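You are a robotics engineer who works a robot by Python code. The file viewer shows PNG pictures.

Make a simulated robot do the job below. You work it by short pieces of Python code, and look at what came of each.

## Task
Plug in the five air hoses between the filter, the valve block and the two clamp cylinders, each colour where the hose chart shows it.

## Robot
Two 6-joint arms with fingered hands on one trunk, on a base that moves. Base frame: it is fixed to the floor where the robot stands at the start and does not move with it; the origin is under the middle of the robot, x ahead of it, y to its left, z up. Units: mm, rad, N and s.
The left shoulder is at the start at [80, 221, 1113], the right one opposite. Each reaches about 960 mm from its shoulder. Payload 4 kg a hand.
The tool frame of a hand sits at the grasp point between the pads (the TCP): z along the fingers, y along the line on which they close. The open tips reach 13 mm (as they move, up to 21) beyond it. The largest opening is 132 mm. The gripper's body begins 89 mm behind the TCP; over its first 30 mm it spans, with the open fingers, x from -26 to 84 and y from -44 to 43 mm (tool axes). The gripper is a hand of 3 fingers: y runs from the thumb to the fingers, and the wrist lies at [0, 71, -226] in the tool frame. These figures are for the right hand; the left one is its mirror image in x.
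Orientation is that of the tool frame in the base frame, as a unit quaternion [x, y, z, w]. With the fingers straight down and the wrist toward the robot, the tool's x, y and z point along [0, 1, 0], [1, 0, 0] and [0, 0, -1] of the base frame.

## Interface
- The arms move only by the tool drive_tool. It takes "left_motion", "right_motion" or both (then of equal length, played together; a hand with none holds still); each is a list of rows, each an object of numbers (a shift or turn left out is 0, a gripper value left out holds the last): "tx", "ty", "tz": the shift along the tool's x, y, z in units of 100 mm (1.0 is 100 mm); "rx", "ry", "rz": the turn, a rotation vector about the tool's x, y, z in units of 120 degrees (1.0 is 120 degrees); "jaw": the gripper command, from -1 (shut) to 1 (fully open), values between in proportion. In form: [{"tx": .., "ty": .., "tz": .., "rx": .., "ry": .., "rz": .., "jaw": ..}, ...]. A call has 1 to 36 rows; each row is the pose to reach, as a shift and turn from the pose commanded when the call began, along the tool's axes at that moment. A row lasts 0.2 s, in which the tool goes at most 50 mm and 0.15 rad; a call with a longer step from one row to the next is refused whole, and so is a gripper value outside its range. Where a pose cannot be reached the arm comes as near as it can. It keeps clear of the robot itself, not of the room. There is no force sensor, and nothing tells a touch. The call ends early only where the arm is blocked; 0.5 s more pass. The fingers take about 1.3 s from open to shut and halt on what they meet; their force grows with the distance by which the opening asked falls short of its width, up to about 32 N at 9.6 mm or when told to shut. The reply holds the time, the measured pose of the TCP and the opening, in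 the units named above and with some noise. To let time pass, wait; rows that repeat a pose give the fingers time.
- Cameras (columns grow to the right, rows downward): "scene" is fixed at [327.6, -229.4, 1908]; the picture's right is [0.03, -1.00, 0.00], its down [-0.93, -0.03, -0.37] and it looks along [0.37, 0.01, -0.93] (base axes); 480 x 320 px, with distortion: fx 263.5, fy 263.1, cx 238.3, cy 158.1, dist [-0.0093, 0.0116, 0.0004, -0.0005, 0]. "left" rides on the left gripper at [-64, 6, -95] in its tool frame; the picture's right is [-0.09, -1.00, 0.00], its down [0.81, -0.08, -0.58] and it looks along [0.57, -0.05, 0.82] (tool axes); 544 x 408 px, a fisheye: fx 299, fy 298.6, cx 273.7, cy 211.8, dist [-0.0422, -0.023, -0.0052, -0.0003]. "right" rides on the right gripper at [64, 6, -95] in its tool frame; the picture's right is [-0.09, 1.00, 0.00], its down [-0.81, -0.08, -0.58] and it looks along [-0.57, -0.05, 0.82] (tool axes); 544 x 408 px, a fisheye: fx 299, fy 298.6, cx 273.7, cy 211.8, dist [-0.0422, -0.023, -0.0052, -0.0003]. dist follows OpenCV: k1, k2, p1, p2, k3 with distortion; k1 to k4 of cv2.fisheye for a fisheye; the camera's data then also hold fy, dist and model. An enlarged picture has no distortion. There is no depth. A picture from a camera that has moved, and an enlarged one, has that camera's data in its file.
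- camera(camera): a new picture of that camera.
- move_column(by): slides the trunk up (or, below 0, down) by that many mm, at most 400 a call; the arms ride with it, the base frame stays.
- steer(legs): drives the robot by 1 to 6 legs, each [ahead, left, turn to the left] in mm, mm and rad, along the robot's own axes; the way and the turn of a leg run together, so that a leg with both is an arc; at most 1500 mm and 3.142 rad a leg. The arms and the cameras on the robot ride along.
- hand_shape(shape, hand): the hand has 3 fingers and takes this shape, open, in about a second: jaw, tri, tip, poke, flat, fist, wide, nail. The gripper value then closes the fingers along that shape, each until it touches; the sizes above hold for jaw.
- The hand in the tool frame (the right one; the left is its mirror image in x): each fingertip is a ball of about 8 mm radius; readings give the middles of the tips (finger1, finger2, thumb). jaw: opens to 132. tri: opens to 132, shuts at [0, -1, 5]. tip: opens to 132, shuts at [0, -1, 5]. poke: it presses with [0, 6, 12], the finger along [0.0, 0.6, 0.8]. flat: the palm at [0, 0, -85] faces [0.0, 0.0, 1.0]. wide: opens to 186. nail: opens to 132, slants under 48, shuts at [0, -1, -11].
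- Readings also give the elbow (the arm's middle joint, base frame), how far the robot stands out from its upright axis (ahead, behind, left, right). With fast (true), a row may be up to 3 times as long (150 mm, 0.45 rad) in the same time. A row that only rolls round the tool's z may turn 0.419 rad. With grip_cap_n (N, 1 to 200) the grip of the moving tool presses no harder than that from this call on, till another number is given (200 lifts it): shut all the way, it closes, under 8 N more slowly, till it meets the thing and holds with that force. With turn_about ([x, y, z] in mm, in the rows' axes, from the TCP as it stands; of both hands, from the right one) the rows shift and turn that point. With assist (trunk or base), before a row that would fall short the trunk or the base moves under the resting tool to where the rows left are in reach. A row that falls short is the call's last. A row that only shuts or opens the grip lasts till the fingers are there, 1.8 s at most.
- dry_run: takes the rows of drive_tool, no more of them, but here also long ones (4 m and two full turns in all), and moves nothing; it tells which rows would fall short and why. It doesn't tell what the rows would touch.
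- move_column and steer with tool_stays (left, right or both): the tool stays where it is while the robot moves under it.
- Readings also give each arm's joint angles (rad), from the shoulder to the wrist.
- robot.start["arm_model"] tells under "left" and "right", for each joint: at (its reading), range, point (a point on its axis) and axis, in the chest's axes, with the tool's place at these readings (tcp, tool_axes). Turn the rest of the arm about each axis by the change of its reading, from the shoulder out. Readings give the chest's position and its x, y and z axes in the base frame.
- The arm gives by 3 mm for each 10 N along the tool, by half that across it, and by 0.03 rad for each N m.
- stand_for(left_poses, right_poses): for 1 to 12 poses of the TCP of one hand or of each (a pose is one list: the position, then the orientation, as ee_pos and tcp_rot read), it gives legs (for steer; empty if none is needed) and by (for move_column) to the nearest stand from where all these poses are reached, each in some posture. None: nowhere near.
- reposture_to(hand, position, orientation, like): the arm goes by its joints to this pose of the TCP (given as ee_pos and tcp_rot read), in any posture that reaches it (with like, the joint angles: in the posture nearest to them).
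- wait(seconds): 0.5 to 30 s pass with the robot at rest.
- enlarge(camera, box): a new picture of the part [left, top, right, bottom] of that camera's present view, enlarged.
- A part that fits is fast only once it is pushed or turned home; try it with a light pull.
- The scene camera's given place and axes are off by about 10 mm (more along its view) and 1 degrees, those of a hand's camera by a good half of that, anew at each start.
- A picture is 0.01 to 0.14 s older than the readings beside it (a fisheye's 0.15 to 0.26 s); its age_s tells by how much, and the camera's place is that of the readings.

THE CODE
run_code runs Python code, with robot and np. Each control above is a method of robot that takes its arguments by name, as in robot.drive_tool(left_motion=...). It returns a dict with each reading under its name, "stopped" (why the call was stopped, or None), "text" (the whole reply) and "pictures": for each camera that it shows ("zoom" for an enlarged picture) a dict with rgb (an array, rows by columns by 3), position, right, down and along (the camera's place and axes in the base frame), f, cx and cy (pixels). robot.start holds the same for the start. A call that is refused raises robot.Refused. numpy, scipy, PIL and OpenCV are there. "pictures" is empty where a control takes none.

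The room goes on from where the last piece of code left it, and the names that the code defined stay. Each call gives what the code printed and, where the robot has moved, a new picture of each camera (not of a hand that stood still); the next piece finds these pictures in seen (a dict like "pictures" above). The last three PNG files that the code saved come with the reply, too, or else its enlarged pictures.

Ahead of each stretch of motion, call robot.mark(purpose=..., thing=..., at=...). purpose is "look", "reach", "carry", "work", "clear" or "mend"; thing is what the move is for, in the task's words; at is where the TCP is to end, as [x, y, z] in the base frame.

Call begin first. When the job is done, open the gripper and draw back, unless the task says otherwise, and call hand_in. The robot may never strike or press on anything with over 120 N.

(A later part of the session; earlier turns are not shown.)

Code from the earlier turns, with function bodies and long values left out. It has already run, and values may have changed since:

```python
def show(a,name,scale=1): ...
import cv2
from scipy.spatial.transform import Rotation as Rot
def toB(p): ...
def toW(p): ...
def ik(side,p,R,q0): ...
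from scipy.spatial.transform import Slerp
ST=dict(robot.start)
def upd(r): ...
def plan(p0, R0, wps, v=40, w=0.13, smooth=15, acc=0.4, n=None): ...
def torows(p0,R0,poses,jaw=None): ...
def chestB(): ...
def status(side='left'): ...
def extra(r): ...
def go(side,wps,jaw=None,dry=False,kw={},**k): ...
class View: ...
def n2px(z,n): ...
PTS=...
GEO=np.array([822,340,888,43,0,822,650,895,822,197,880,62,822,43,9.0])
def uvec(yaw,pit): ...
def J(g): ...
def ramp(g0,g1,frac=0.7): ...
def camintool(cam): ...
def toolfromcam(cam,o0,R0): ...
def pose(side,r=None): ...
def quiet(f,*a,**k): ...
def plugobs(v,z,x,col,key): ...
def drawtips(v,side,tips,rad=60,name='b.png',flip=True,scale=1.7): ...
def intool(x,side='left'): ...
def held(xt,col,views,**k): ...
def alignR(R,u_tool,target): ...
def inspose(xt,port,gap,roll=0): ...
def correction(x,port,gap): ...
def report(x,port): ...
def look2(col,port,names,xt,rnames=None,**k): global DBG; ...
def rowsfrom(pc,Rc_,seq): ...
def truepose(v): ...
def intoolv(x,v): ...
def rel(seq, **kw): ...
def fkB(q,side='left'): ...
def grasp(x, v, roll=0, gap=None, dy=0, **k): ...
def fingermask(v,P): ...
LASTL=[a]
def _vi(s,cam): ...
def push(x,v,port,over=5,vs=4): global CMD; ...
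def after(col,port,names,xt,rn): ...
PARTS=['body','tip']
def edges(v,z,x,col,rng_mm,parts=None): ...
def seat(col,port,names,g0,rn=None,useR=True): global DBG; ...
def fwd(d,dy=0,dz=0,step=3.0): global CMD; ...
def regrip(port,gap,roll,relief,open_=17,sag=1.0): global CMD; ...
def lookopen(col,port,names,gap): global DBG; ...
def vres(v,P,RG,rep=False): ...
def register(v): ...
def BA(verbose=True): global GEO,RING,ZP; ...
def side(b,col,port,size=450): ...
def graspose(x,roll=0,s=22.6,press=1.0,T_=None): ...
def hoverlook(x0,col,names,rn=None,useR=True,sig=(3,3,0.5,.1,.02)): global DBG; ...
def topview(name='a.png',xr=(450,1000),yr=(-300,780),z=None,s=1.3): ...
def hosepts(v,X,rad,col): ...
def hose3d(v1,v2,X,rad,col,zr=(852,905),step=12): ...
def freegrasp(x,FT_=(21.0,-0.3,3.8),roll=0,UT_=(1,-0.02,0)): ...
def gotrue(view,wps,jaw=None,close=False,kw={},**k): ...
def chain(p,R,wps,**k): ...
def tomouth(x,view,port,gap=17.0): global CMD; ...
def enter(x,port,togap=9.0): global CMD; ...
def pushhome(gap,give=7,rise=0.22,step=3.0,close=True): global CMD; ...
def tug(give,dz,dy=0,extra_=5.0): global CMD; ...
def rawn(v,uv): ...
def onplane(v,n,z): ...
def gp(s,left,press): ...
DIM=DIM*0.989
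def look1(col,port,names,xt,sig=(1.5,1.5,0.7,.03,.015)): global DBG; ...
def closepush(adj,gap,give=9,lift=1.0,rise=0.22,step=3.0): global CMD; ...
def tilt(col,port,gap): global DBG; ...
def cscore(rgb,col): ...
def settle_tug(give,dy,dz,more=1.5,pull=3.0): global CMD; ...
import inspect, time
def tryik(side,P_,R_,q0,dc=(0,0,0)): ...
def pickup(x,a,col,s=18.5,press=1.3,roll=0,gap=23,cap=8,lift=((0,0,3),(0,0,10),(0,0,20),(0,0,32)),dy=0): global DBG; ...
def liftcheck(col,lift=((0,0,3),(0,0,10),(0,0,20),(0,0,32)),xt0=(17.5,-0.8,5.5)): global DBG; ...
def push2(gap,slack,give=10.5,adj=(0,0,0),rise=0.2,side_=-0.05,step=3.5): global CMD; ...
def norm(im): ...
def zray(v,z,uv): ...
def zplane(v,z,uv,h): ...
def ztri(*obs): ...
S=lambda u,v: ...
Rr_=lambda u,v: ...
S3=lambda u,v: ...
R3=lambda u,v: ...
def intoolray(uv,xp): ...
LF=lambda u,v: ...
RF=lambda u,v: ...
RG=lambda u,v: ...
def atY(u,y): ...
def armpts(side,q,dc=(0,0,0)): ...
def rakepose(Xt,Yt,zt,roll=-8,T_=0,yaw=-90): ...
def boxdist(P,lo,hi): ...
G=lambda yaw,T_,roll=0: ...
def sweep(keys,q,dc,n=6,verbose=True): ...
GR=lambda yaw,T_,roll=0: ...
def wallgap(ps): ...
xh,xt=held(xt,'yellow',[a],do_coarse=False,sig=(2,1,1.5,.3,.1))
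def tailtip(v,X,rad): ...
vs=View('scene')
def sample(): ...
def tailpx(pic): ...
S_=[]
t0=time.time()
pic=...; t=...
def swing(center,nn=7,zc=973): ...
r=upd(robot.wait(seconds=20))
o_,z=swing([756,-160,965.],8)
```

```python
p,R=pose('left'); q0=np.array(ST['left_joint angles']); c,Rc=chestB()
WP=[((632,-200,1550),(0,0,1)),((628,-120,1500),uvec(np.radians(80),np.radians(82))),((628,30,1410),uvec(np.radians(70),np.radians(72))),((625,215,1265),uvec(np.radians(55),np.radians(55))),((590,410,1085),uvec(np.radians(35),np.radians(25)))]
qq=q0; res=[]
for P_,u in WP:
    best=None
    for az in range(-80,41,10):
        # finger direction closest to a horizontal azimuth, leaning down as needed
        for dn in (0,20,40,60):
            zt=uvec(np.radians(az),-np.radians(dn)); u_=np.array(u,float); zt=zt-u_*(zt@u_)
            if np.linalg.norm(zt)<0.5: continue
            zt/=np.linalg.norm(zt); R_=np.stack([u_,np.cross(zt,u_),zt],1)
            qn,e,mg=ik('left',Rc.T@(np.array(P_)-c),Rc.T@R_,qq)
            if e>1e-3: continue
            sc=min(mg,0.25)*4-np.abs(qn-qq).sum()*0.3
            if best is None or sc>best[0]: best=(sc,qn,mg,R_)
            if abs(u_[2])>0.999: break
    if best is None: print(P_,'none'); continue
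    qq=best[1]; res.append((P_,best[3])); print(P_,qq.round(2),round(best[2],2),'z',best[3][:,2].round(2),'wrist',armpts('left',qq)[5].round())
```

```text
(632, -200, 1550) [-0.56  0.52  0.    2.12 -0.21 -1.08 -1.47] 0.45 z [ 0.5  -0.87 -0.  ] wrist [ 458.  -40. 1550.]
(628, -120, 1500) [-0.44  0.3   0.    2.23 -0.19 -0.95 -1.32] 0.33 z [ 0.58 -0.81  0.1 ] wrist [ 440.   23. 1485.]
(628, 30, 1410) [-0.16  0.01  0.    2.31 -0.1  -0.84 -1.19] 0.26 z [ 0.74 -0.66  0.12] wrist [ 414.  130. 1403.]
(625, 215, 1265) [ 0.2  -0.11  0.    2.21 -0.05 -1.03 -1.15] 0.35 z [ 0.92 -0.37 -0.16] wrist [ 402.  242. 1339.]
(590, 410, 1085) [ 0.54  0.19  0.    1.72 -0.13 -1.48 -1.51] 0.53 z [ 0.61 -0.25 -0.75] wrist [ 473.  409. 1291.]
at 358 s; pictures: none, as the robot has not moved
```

```python
def smoothmove(p0,R0,p1,R1,n):
    sl=Slerp([0,1],Rot.from_matrix([R0,R1])); out=[]
    for i in range(1,n+1):
        t=i/n; s=t-np.sin(2*np.pi*t)/(2*np.pi); out.append((p0+(np.array(p1)-p0)*s,sl(min(1,s)).as_matrix()))
    return out
robot.mark(purpose='carry',thing='yellow hose: lay it along the bench front, held plug to port A',at=list(map(float,toW(res[-1][0]))))
p,R=pose('left'); ps=smoothmove(p,R,res[0][0],res[0][1],15)
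rows=torows(p,R,ps); d=robot.dry_run(left_motion=rows)['text']; print(d[:100])
full=plan(np.array(res[0][0],float),res[0][1],[(np.array(P_,float),R_) for P_,R_ in res[1:]],v=27,w=0.1,smooth=30,acc=0.25); print(len(full))
print(robot.dry_run(left_motion=torows(p,R,[ps[-1]]+full[1::2]+[full[-1]]))['text'][:400])
if d.startswith('every'):
    r=upd(robot.drive_tool(left_motion=rows)); status(); extra(r)
    o_,z=swing([632,-200,908.],6,zc=907); print(o_.round()); show(z['rgb'],'a.png',1.5)
```

```text
every row is in reach
left fingertips at the last pose, as now bent (base frame): [[365.0, -549.0, 1
33
every row is in reach
left fingertips at the last pose, as now bent (base frame): [[704.0, -49.0, 1082.0], [726.0, -50.0, 1093.0], [722.0, -26.0, 1075.0]]
t 361.1 left B [ 631.7 -199.8 1549.2] gap 10.2 q [-0.567  0.525  0.     2.121 -0.225 -1.084 -1.47 ] stopped None
left joints allow a turn about the tool's z of: [0.873, -4.887]
[]
at 361 s; pictures: scene, left, a.png
```

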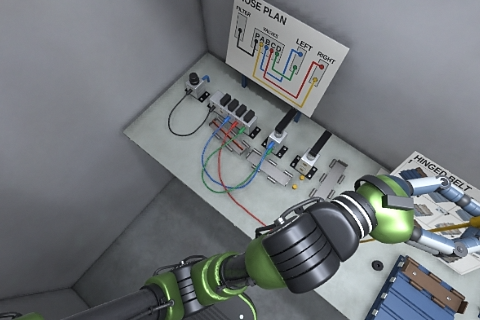

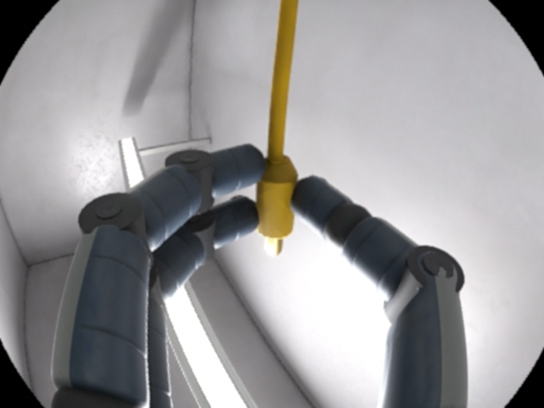

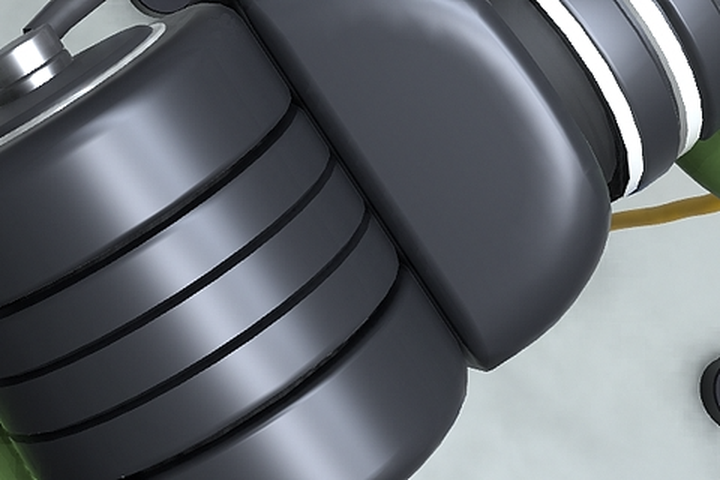

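```python
ims=[robot.camera(camera='right')['pictures']['right']['rgb'][::-1,::-1] for i in range(3)]
show(np.hstack(ims),'a.png')
b=View('right'); print(b.rawpx(np.array([632,-200,907.])))
```

```text
(array([246.013,  88.546]), array([ -39.528, -176.201,  397.253]))
at 361 s; pictures: a.png
```

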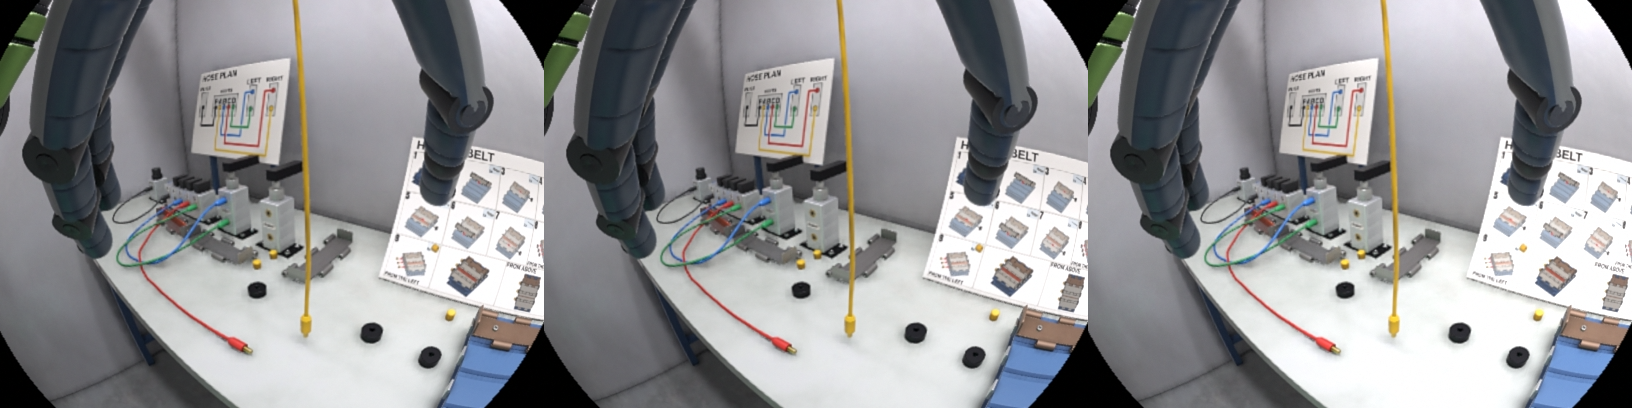

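```python
p,R=pose('left')
wps=[(np.array([630,-165,1518.]),Slerp([0,1],Rot.from_matrix([res[0][1],res[1][1]]))(0.5).as_matrix())]+[(np.array(P_,float),R_) for P_,R_ in res[1:]]
r=go('left',wps,v=27,w=0.1,smooth=20,acc=0.25)
time.sleep(1.0)
A=robot.camera(camera='left')['pictures']['left']['rgb']; B=robot.camera(camera='right')['pictures']['right']['rgb']
show(np.hstack([A[::-1,::-1],B[::-1,::-1]]),'b.png',1.6)
vs=topview('a.png')
```

```text
t 368.6 left B [ 590.6  409.8 1081.3] gap 10.2 q [ 0.532  0.185  0.     1.723 -0.134 -1.489 -1.51 ] stopped None
left joints allow a turn about the tool's z of: [1.222, -0.873]
 rows 33 err [ 0.6 -0.2 -3.7] rot [-0.003  0.011 -0.002]
at 369 s; pictures: scene, left, b.png, a.png
```

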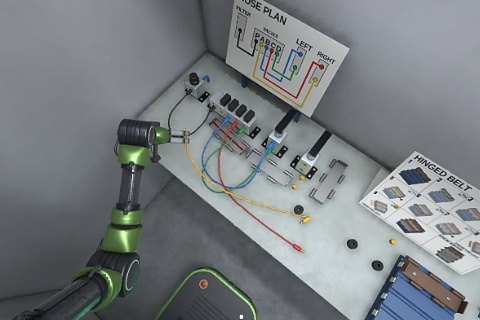

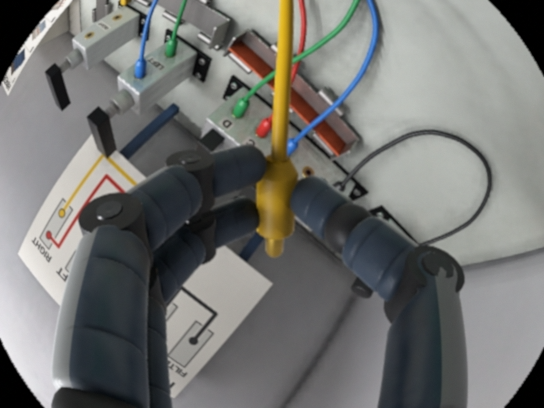

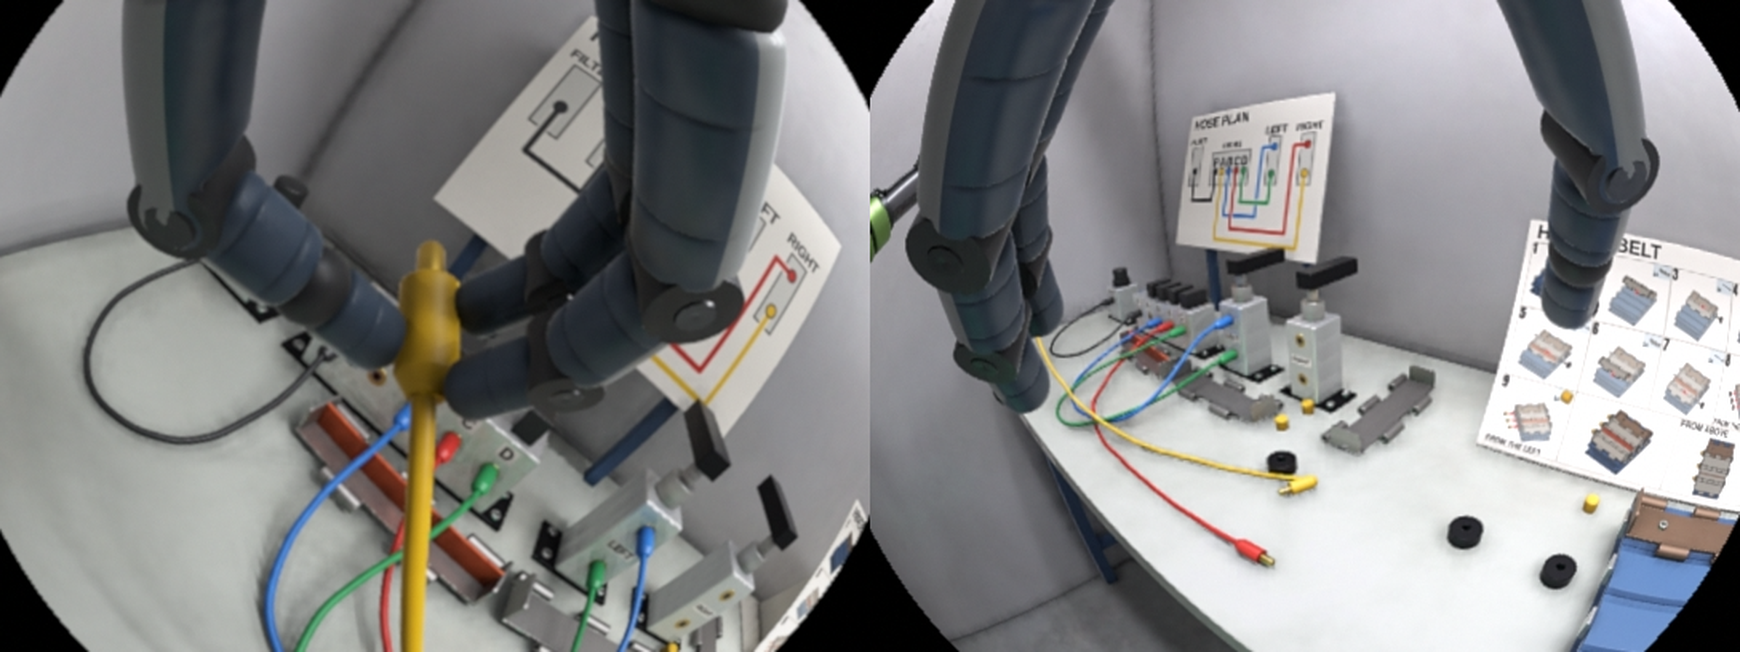

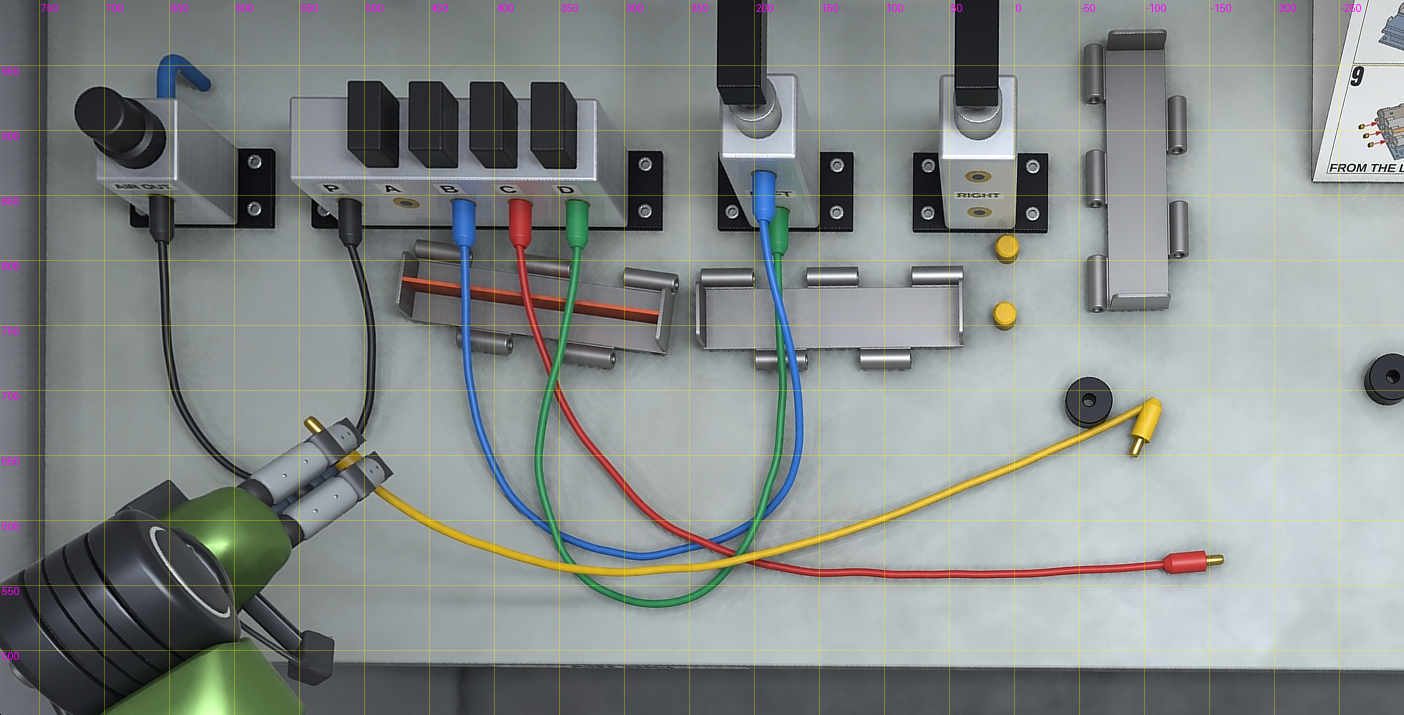

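```python
p,R=pose('left'); q=np.array(ST['left_joint angles'])
for dx in(0,60,120,180,250):
    print(dx,*tryik('left',p,R,q,(dx,0,0)))
a=View('left'); DBG=[]; xh,xt=held(xt,'yellow',[a],do_coarse=False,sig=(2,1,1.5,.1,.1))
pi_,Ri=inspose(xt,'A',24,5); print(pi_)
sweep([(p,R),((680,440,1000),GR(15,12,12)),(pi_+[-35,0,18],Ri),(pi_,Ri)],tryik('left',p,R,q,(250,0,0))[0],np.array([250,0,0]))
```

```text
0 [ 0.53  0.19  0.    1.7  -0.14 -1.48 -1.51] 0.0 0.526 [ 191.  233. 1214.]
60 [ 0.61  0.07  0.    1.87 -0.1  -1.51 -1.59] 0.0 0.502 [ 208.  213. 1202.]
120 [ 0.71 -0.05  0.    2.   -0.06 -1.51 -1.68] 0.0 0.495 [ 230.  187. 1197.]
180 [ 0.84 -0.17  0.    2.11 -0.01 -1.51 -1.81] 0.0 0.453 [ 261.  157. 1198.]
250 [ 1.04 -0.28  0.    2.21  0.08 -1.5  -1.99] 0.0 0.358 [ 315.  118. 1203.]
yellow face [ 604.31  418.25 1085.41] yaw 40.2 pitch 24.2 sd [0.56 0.13 0.21] [0.5 0.6] n [55] rms [0.81]
 in tool [16.34 -0.89  2.95] [ 0.996 -0.073 -0.047]
[785.779 449.059 905.807]
(680, 440, 1000) [ 0.39 -0.08  0.    1.77 -0.88 -1.4  -1.6 ] m 0.38 jump 0.17 elb [ 354.  178. 1197.] wr [ 669.  317. 1201.]
[750.779 449.059 923.807] [ 0.4   0.2   0.    1.27 -0.76 -1.19 -1.9 ] m 0.64 jump 0.10 elb [ 449.  221. 1214.] wr [ 756.  359. 1142.]
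[785.779 449.059 905.807] [ 0.37  0.32  0.    1.05 -0.79 -1.14 -1.8 ] m 0.82 jump 0.04 elb [ 488.  234. 1229.] wr [ 791.  359. 1124.]
at 369 s; pictures: 2717_zoom.png
```

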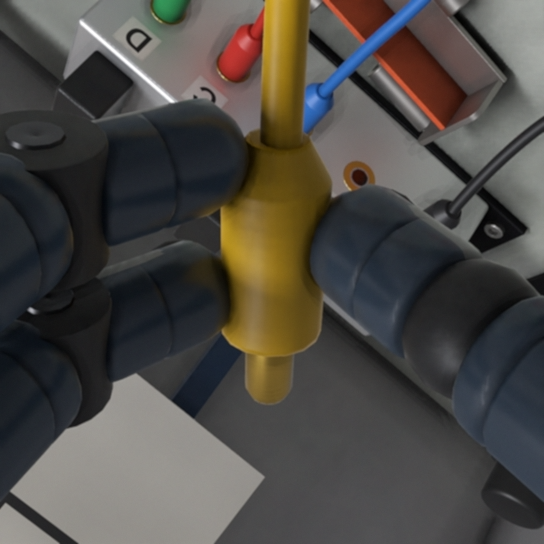

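```python
robot.mark(purpose='carry',thing='yellow hose plug to port A',at=list(map(float,toW(pi_))))
r=upd(robot.steer(legs=[[238.0,-4.0,0.0]],tool_stays='left')); extra(r); status(); print(chestB()[0], ST['robot x, y, heading'])
time.sleep(0.5)
vs=topview('a.png')
```

```text
t 374.0 left B [ 593.5  410.  1082.5] gap 10.2 q [ 1.007 -0.272  0.     2.208  0.066 -1.501 -1.958] stopped None
[ 265.78   -45.357 1574.   ] [180.8, -195.0, -0.627]
at 374 s; pictures: scene, right, a.png
```

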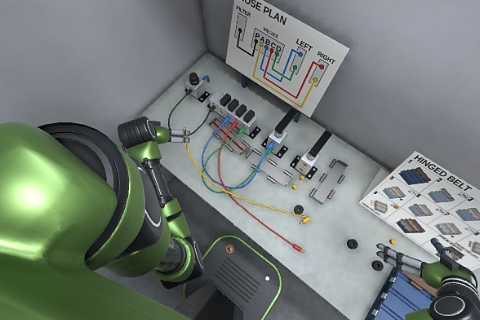

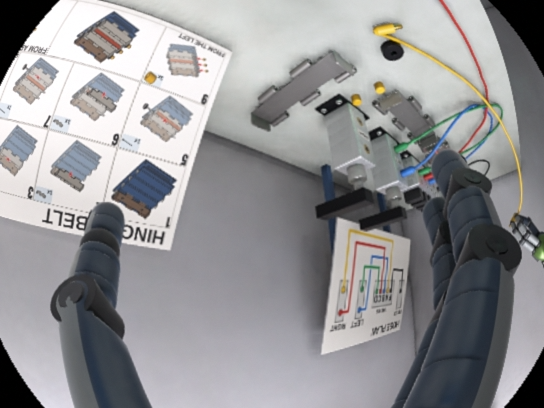

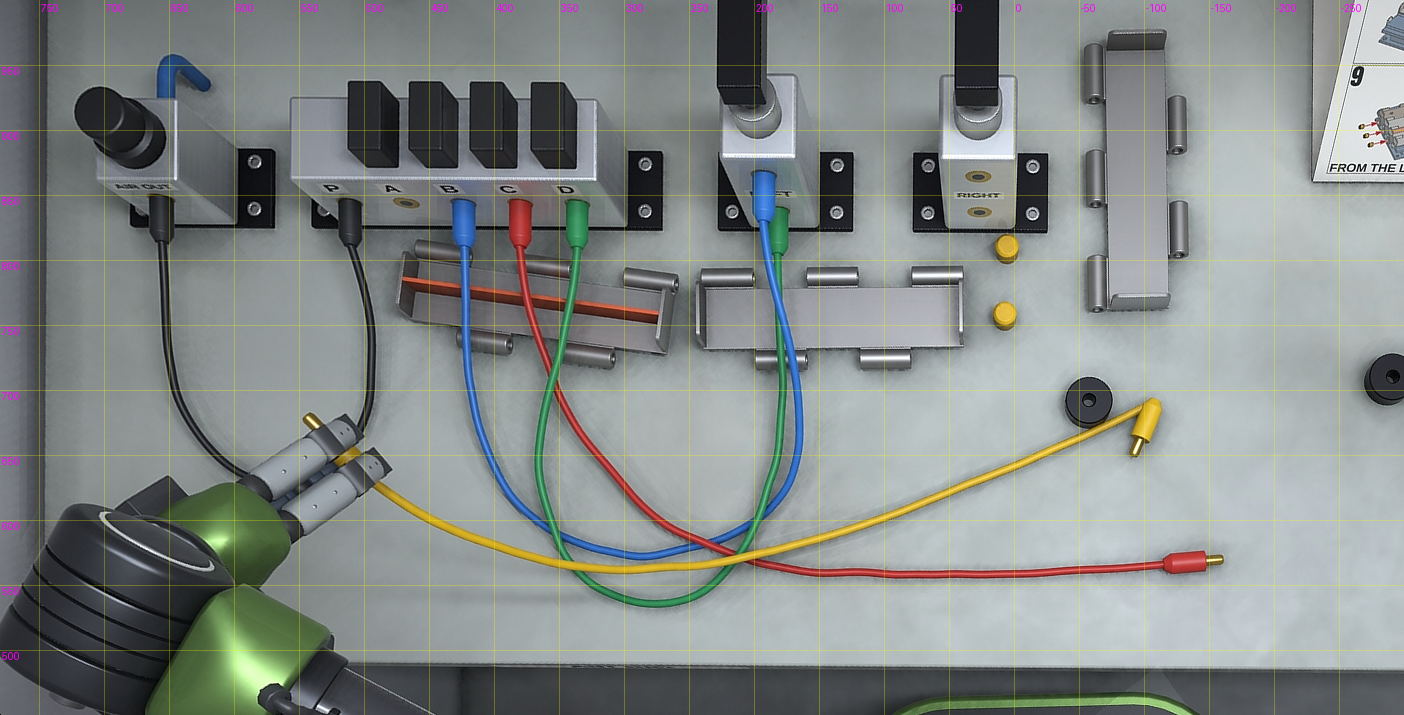

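```python
xt=(np.array([16.8,-0.8,4.0]),xt[1])
pi_,Ri=inspose(xt,'A',24,4); print(pi_)
p,R=pose('left')
wps=[(np.array([680,438,995.]),GR(15,12,12),26),(pi_+[-32,0,22],Ri,20),(pi_+[-8,0,4],Ri,10),(pi_,Ri,7)]
ps,q=chain(p,R,wps,smooth=8,w=0.11)
r=go('left',wps,smooth=8,w=0.11)
time.sleep(0.9)
A=robot.camera(camera='left')['pictures']['left']['rgb']; B=robot.camera(camera='right')['pictures']['right']['rgb']
show(np.hstack([A[::-1,::-1],B[::-1,::-1]]),'b.png',1.6)
vs=topview('c.png')
x,a=look1('yellow','A',['A','P','B','F'],xt,sig=(2,1.5,2,.04,.04))
```

```text
[785.38  449.172 906.88 ]
19 0.373 [ 0.363  0.346  0.     1.014 -0.778 -1.138 -1.798]
t 378.4 left B [785.9 448.9 906.2] gap 10.1 q [ 0.361  0.328  0.     1.047 -0.771 -1.147 -1.806] stopped None
left joints allow a turn about the tool's z of: [0.873, -1.222]
 rows 19 err [ 0.5 -0.2 -0.7] rot [-0.001 -0.001 -0.001]
 reg left ['A', 'F'] [-0.79 -0.16  0.66] [0.3 1.4 0.1] cost 1.2
yellow face [803.92 449.13 899.57] yaw 1.5 pitch 2.6 sd [0.81 0.11 0.96] [0.3 0.9] n [46] rms [0.55]
 A: face gap 22.07; tip off y 0.57 z -1.92; face off y 0.15 z -2.51; yaw 1.8 pitch 2.6
 true in tool [17.92 -1.71  5.17] [ 0.99  -0.108 -0.088]
at 379 s; pictures: scene, left, b.png, c.png, a.png
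```

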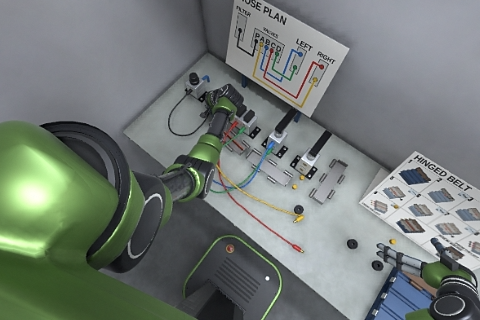

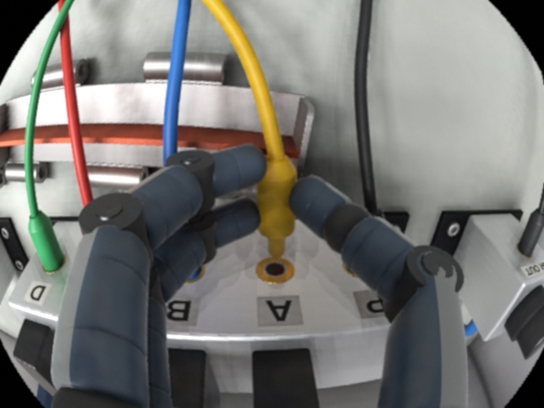

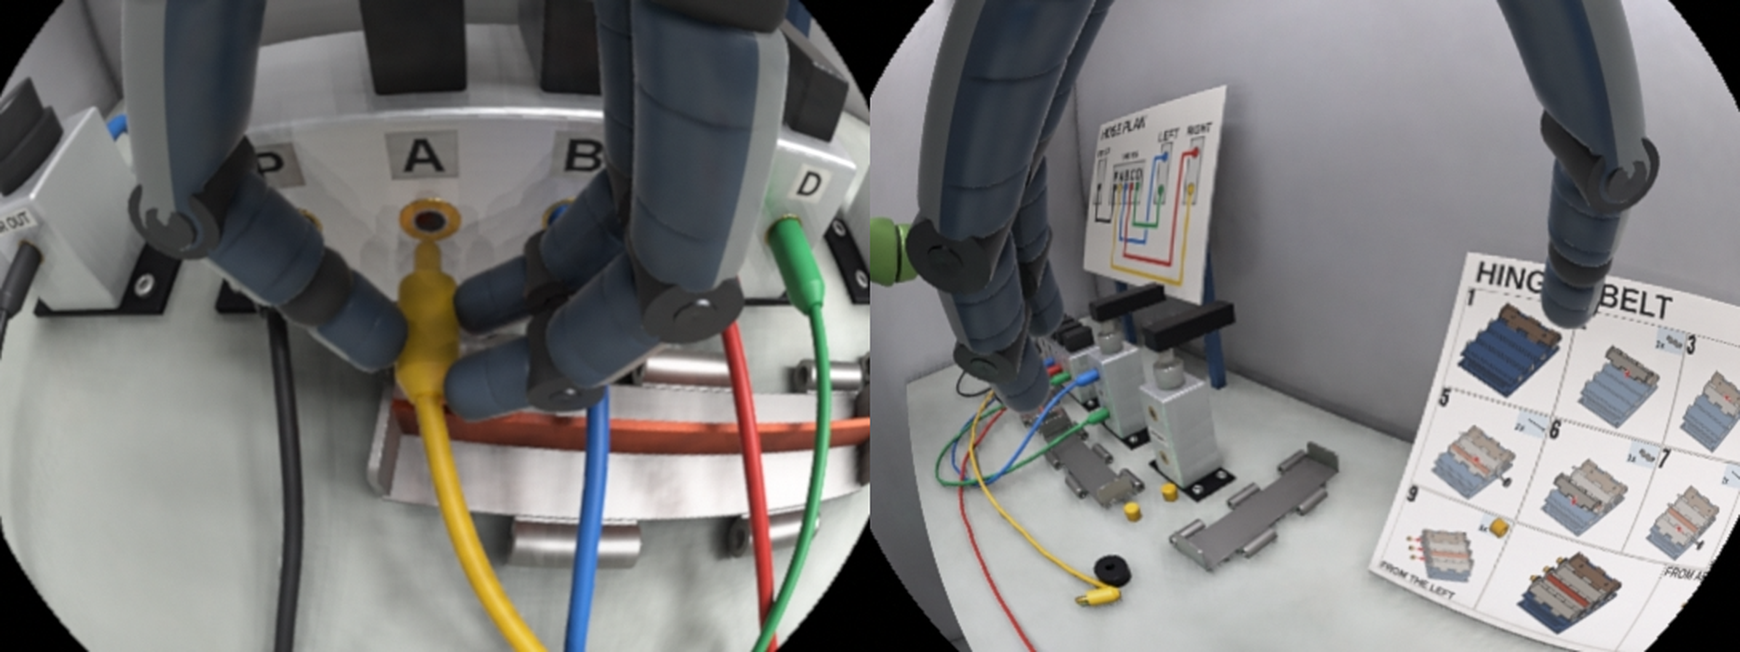

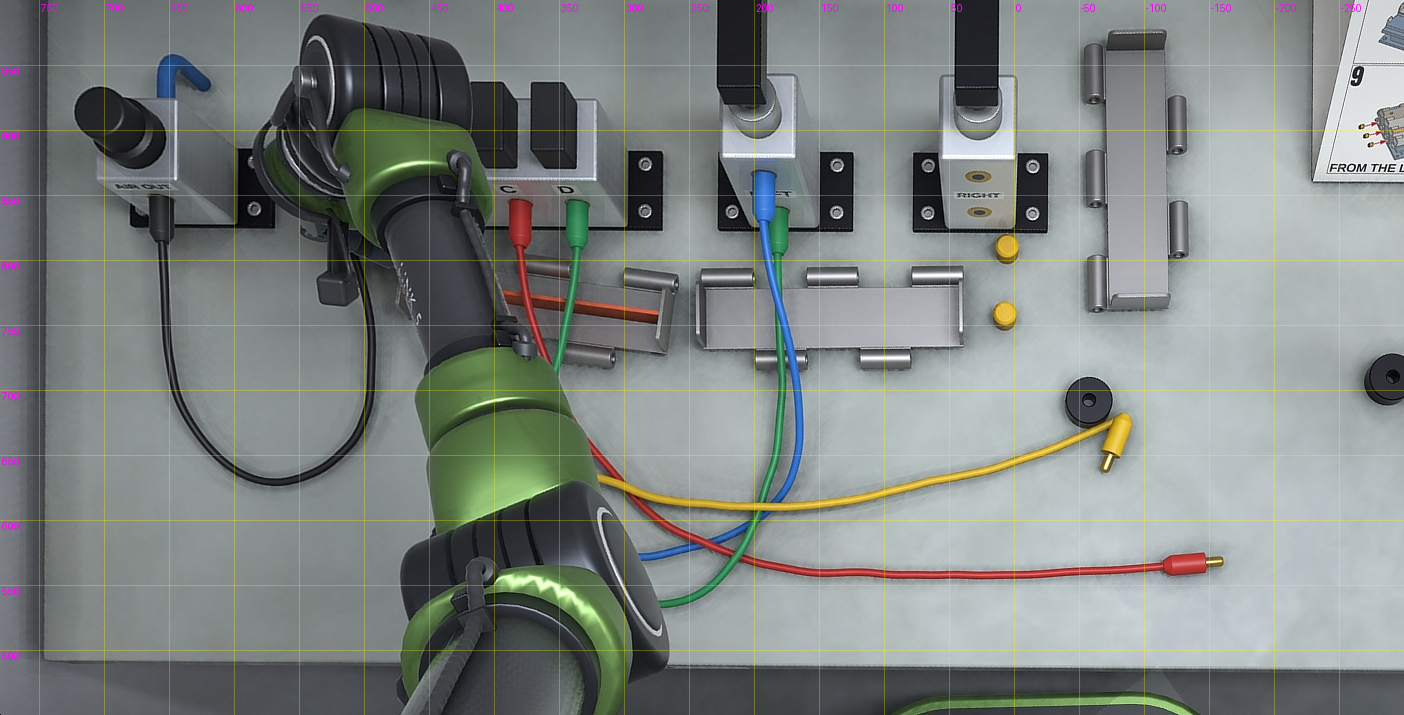

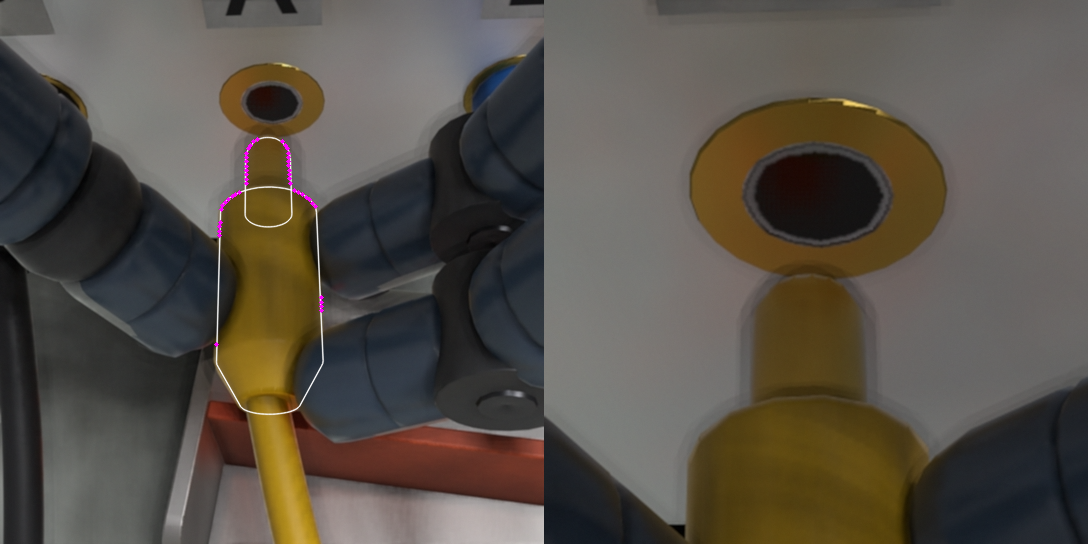

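```python
print(DIM,PARTS)
z=a.zoom(x[:3]-uvec(x[3],x[4])*8,30); S=cscore(z['rgb'],'yellow')
show(np.hstack([z['rgb'],np.repeat(np.clip(S*200,0,255)[...,None],3,2)])[::-1,::-1],'a.png',1.6)
```

```text
[ 7.714 25.516  6.33   4.253  3.758 14.637] ['body', 'tip']
at 379 s; pictures: a.png
```

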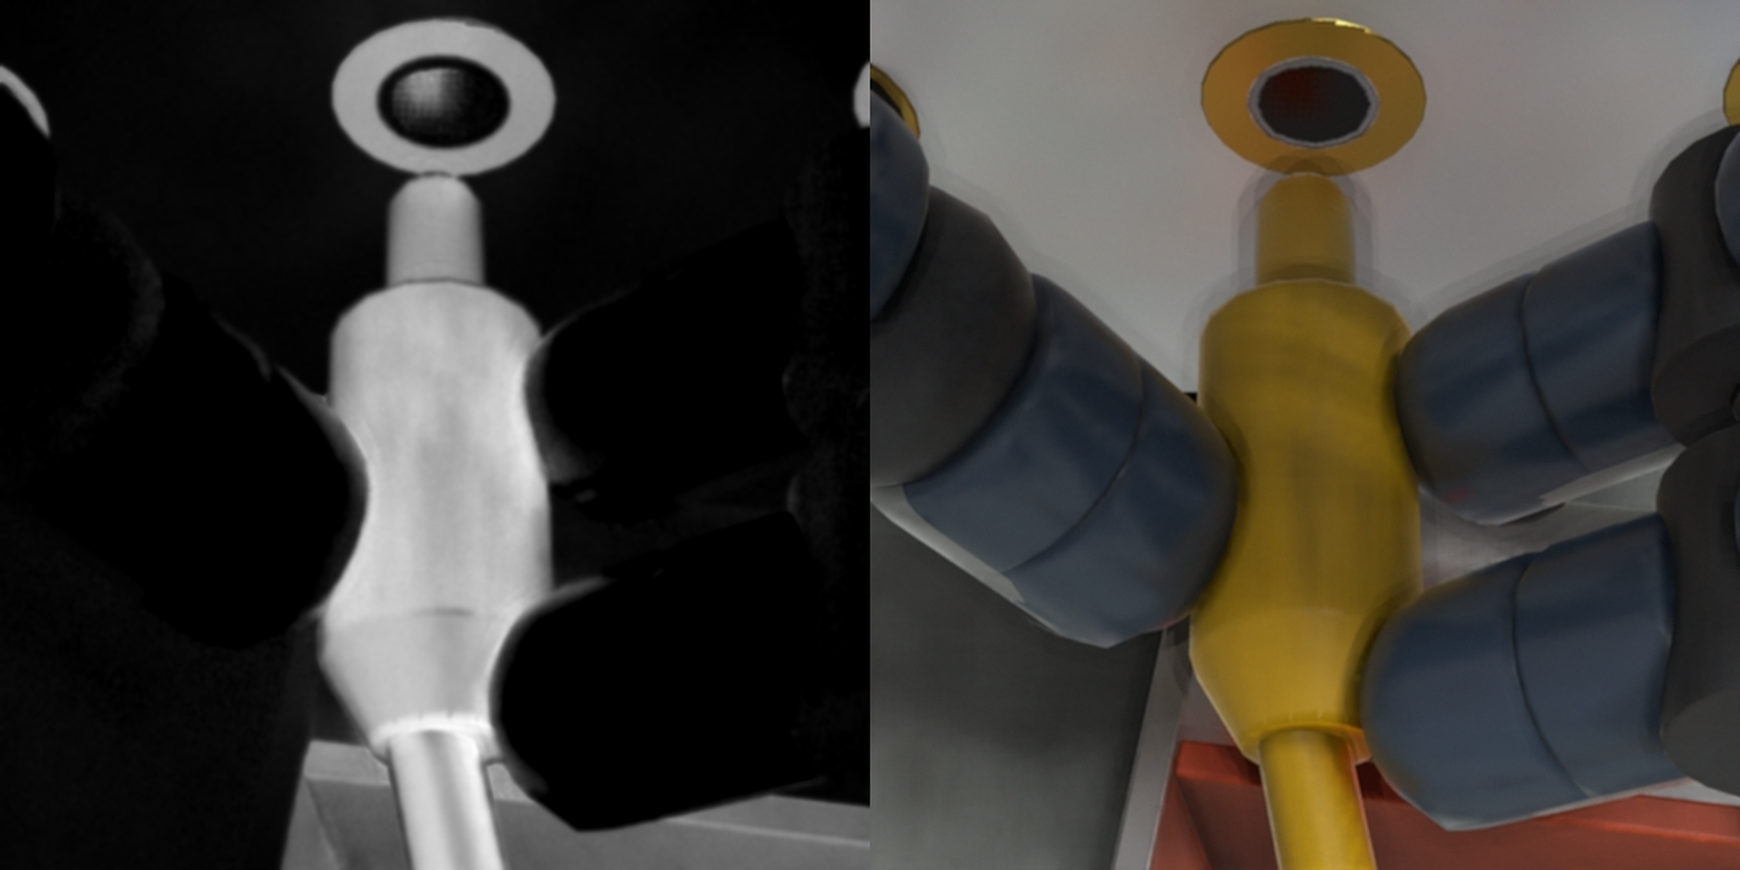

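```python
_cs2=cscore
def cscore(rgb,col):
    if col=='yellow':
        im=cv2.GaussianBlur(rgb.astype(np.float32),(0,0),1.0); R,G_,B=im[...,0],im[...,1],im[...,2]; return (np.minimum(R,G_*1.3)*0.77-B)/(R+G_+B+15)/0.27
    return _cs2(rgb,col)
x,a=look1('yellow','A',['A','P','B','F'],intoolv(x,a),sig=(2,1.5,2,.04,.04))
```

```text
 reg left ['A', 'F'] [-0.79 -0.16  0.67] [0.3 1.5 0.1] cost 1.3
yellow face [804.33 449.18 899.06] yaw 1.4 pitch 3.5 sd [0.33 0.07 0.42] [0.2 0.8] n [64] rms [0.65]
 A: face gap 21.66; tip off y 0.59 z -2.24; face off y 0.21 z -3.02; yaw 1.7 pitch 3.5
 true in tool [18.35 -1.75  5.66] [ 0.989 -0.107 -0.103]
at 379 s; pictures: a.png
```

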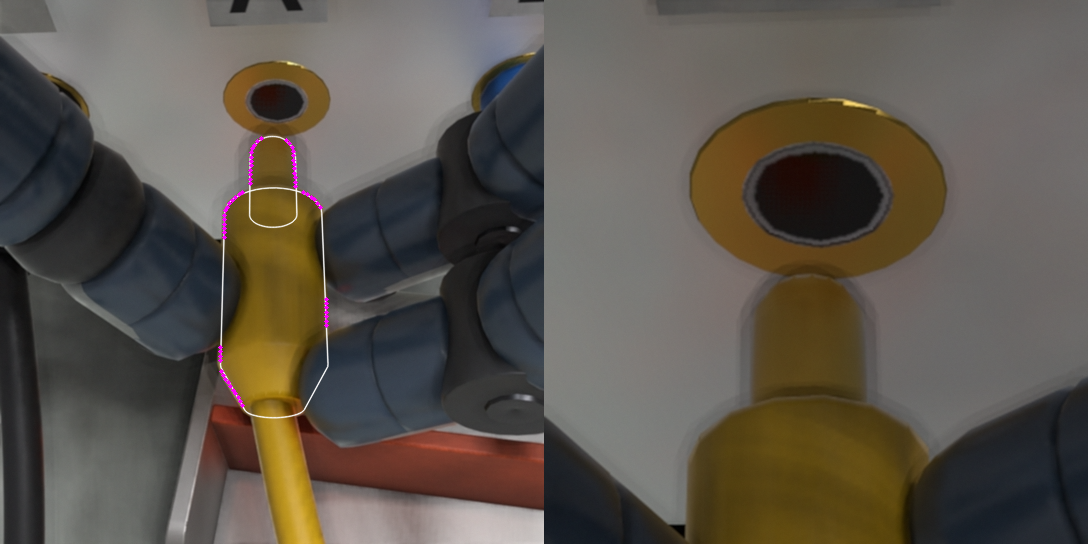

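```python
robot.mark(purpose='work',thing='yellow hose plug into port A',at=list(map(float,toW([803,449,907]))))
xt=tomouth(x,a,'A',16.5)
time.sleep(0.3)
x,a=look1('yellow','A',['A','P','B','F'],xt,sig=(1.5,1.5,0.7,.03,.02))
```

```text
t 379.9 left B [790.9 449.6 909.4] gap 10.1 q [ 0.349  0.375  0.     0.988 -0.78  -1.168 -1.848] stopped None
left joints allow a turn about the tool's z of: [0.873, -0.873]
 reg left ['A', 'F'] [-0.68  0.21  0.09] [-0.1  1.1 -1. ] cost 0.8
yellow face [808.95 449.26 902.06] yaw -0.3 pitch 1.0 sd [0.25 0.06 0.36] [0.2 0.7] n [63] rms [0.7]
 A: face gap 17.04; tip off y 0.33 z 0.19; face off y 0.32 z -0.02; yaw 0.0 pitch 1.0
 true in tool [18.34 -1.79  5.45] [ 0.987 -0.108 -0.118]
at 380 s; pictures: scene, left, a.png
```

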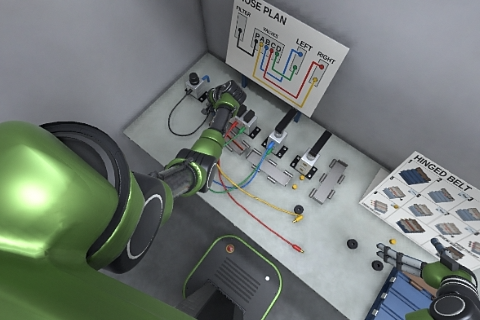

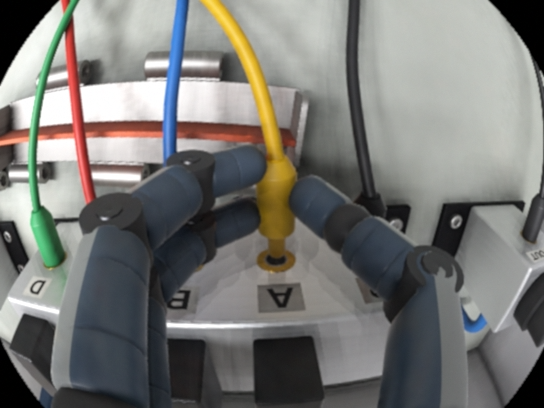

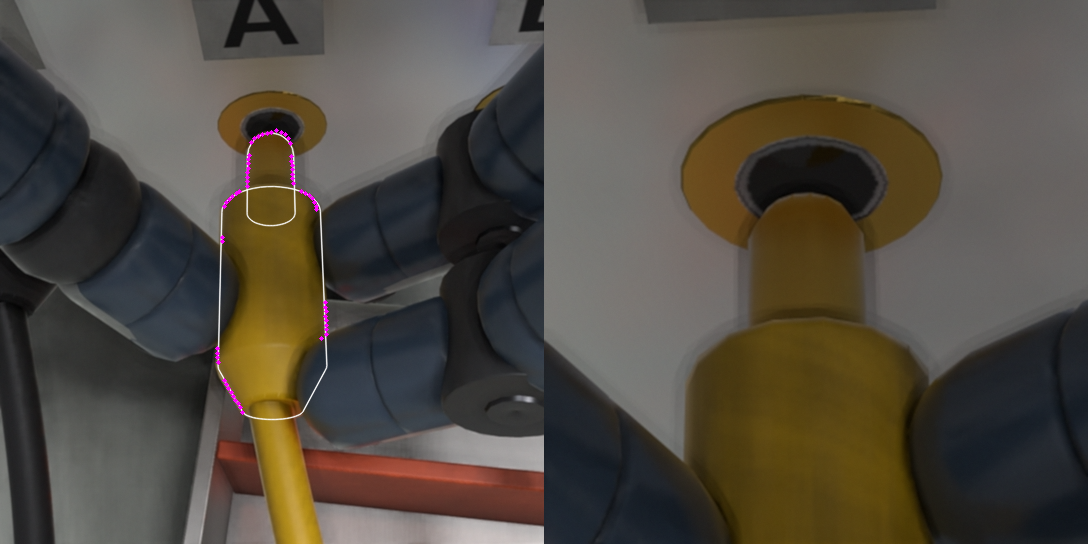

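```python
CMD=truepose(a)[0]
enter(x,'A',togap=4.5)
g=seat('yellow','A',['A','F'],7,useR=False)
```

```text
t 381.2 left B [800.4 448.9 911. ] gap 10.0 q [ 0.34   0.415  0.     0.922 -0.789 -1.161 -1.826] stopped None
left joints allow a turn about the tool's z of: [0.873, -0.698]
 moved [ 9.44 -0.66  1.6 ] [[-12.2, 12.3, 5.6], [12.0, 11.6, 5.7], [-0.3, -12.9, 3.8]]
 A gap by rim -1.20 hand [799.  448.5 909.8] give [ 4.7  0.1 -0.6] face in tool x 28.7 chest [ 265.9  -45.8 1575.6]
at 381 s; pictures: scene, left, b.png
```

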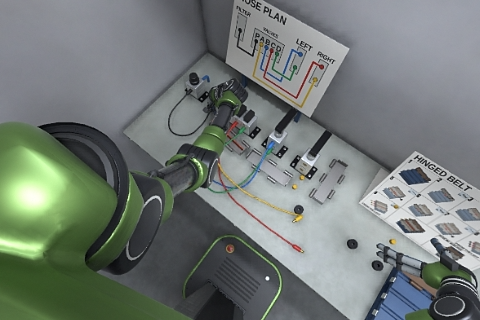

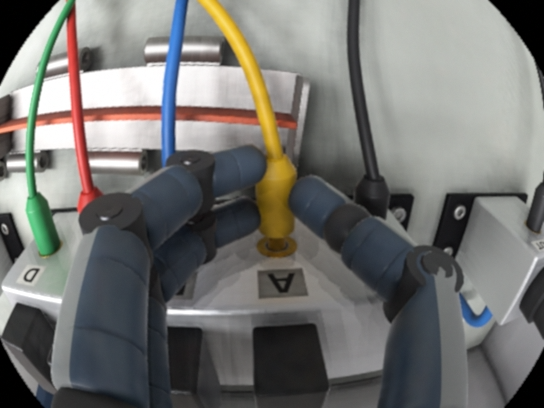

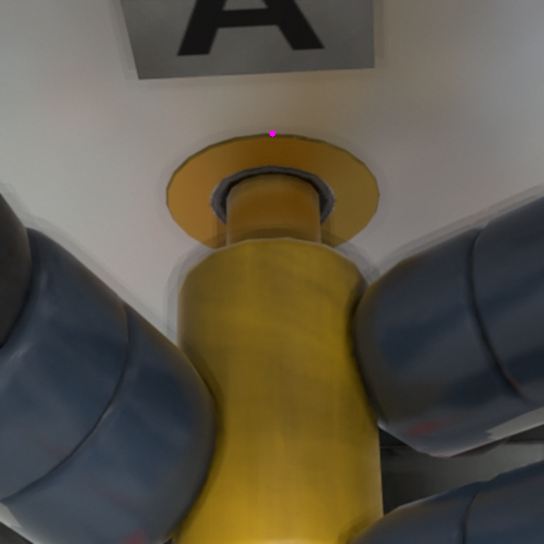

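```python
def rimgap(a,port,px_y,px_x=272):
    # gap from the rim's row in the seat picture (flipped, 544 px, radius 22 about the port)
    z=a.zoom(PTS[port]-[8,0,0],22); ax=uvec(GEO[4],0); o,_=a.pose(); w=o-PTS[port]; w=w-ax*(w@ax); w/=np.linalg.norm(w)
    gs=np.arange(-3,20,0.05); u=n2px(z,a.nrm(PTS[port]-np.outer(gs,ax)+w*DIM[0])); H=z['rgb'].shape[0]
    yy=(H-1-u[:,1])*544/H; return gs[np.abs(yy-px_y).argmin()]
print(rimgap(LASTL[0],'A',238))
xx=tilt('yellow','A',9.5)
```

```text
9.149999999999956
yellow face [816.34 448.83 902.11] yaw 0.1 pitch 0.3 sd [0.31 0.16 0.29] [0.4 1.8] n [27] rms [0.39]
 A: face gap 9.64; tip off y 0.03 z 0.11; face off y -0.07 z 0.03; yaw 0.4 pitch 0.3
 in tool [17.945 -1.811  5.768] [ 0.987 -0.115 -0.114]
at 381 s; pictures: a.png
```

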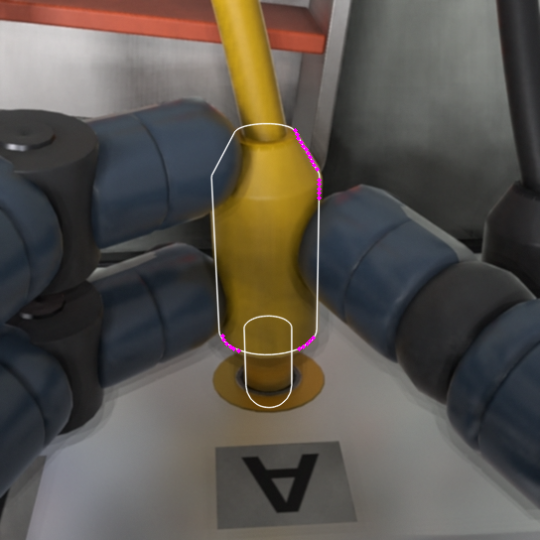

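```python
fwd(4.0,dy=0,dz=0.3)
g=seat('yellow','A',['A','F'],7,useR=False)
xx=tilt('yellow','A',6.0)
```

```text
t 381.9 left B [803.8 447.8 910.6] gap 10.0 q [ 0.337  0.429  0.     0.902 -0.791 -1.159 -1.817] stopped None
left joints allow a turn about the tool's z of: [0.873, -0.698]
 moved [ 3.45 -1.07 -0.38] [[-12.2, 12.3, 5.6], [12.0, 11.6, 5.7], [-0.3, -12.9, 3.8]]
 A gap by rim -1.10 hand [803.  448.  909.4] give [4.7 0.6 0. ] face in tool x 24.6 chest [ 265.4  -45.5 1575.5]
yellow face [819.71 448.55 902.04] yaw 0.8 pitch -0.8 sd [0.29 0.13 0.28] [0.4 1.9] n [30] rms [0.53]
 A: face gap 6.28; tip off y -0.07 z -0.21; face off y -0.33 z -0.04; yaw 1.1 pitch -0.8
 in tool [17.325 -1.938  5.547] [ 0.988 -0.123 -0.095]
at 382 s; pictures: scene, b.png, a.png
```

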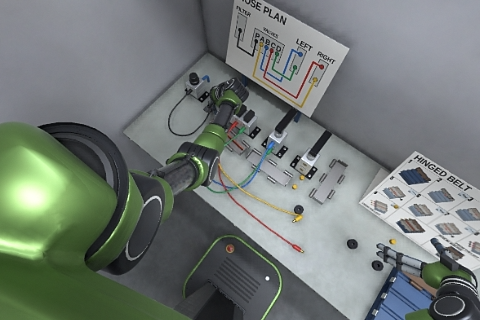

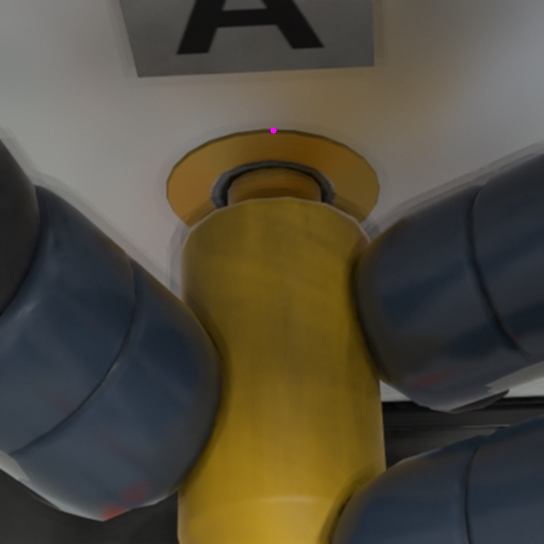

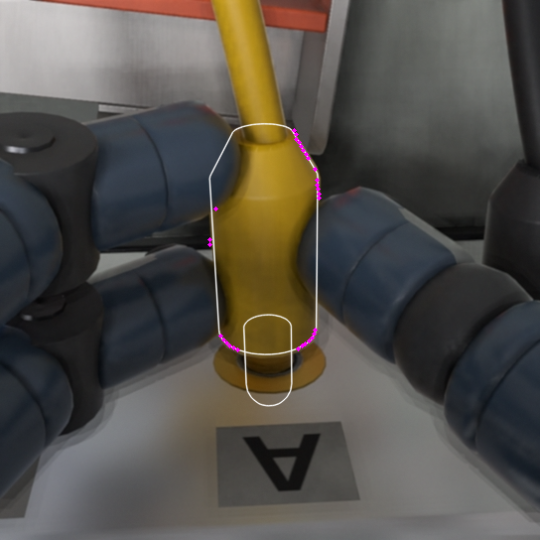

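```python
regrip('A',8.8,4,4.5,open_=17,sag=0.3)
xo,ao=lookopen('yellow','A',['A','F'],6.3)
```

```text
t 383.2 left B [795.1 450.6 906.1] gap 16.2 q [ 0.377  0.3    0.     1.089 -0.752 -1.077 -1.792] stopped None
left joints allow a turn about the tool's z of: [0.873, -1.571]
[[-12.3, 16.0, 5.3], [12.0, 16.9, 5.1], [-0.2, -16.8, 4.1]]
 reg left ['A', 'F'] [ 0.51  0.05 -0.28] [-0.1  0.9  0.3] cost 0.2
yellow face [819.83 448.69 901.42] yaw 0.5 pitch 1.3 sd [0.26 0.16 0.25] [0.4 0.7] n [38] rms [0.73]
 A: face gap 6.16; tip off y 0.00 z -0.36; face off y -0.19 z -0.66; yaw 0.9 pitch 1.3
 in tool [24.857  0.617  5.696] [ 0.995 -0.102  0.014] axis at x=0 [0.    3.167 5.356] give [-0.6 -0.8 -1. ]
at 383 s; pictures: scene, left, a.png
```

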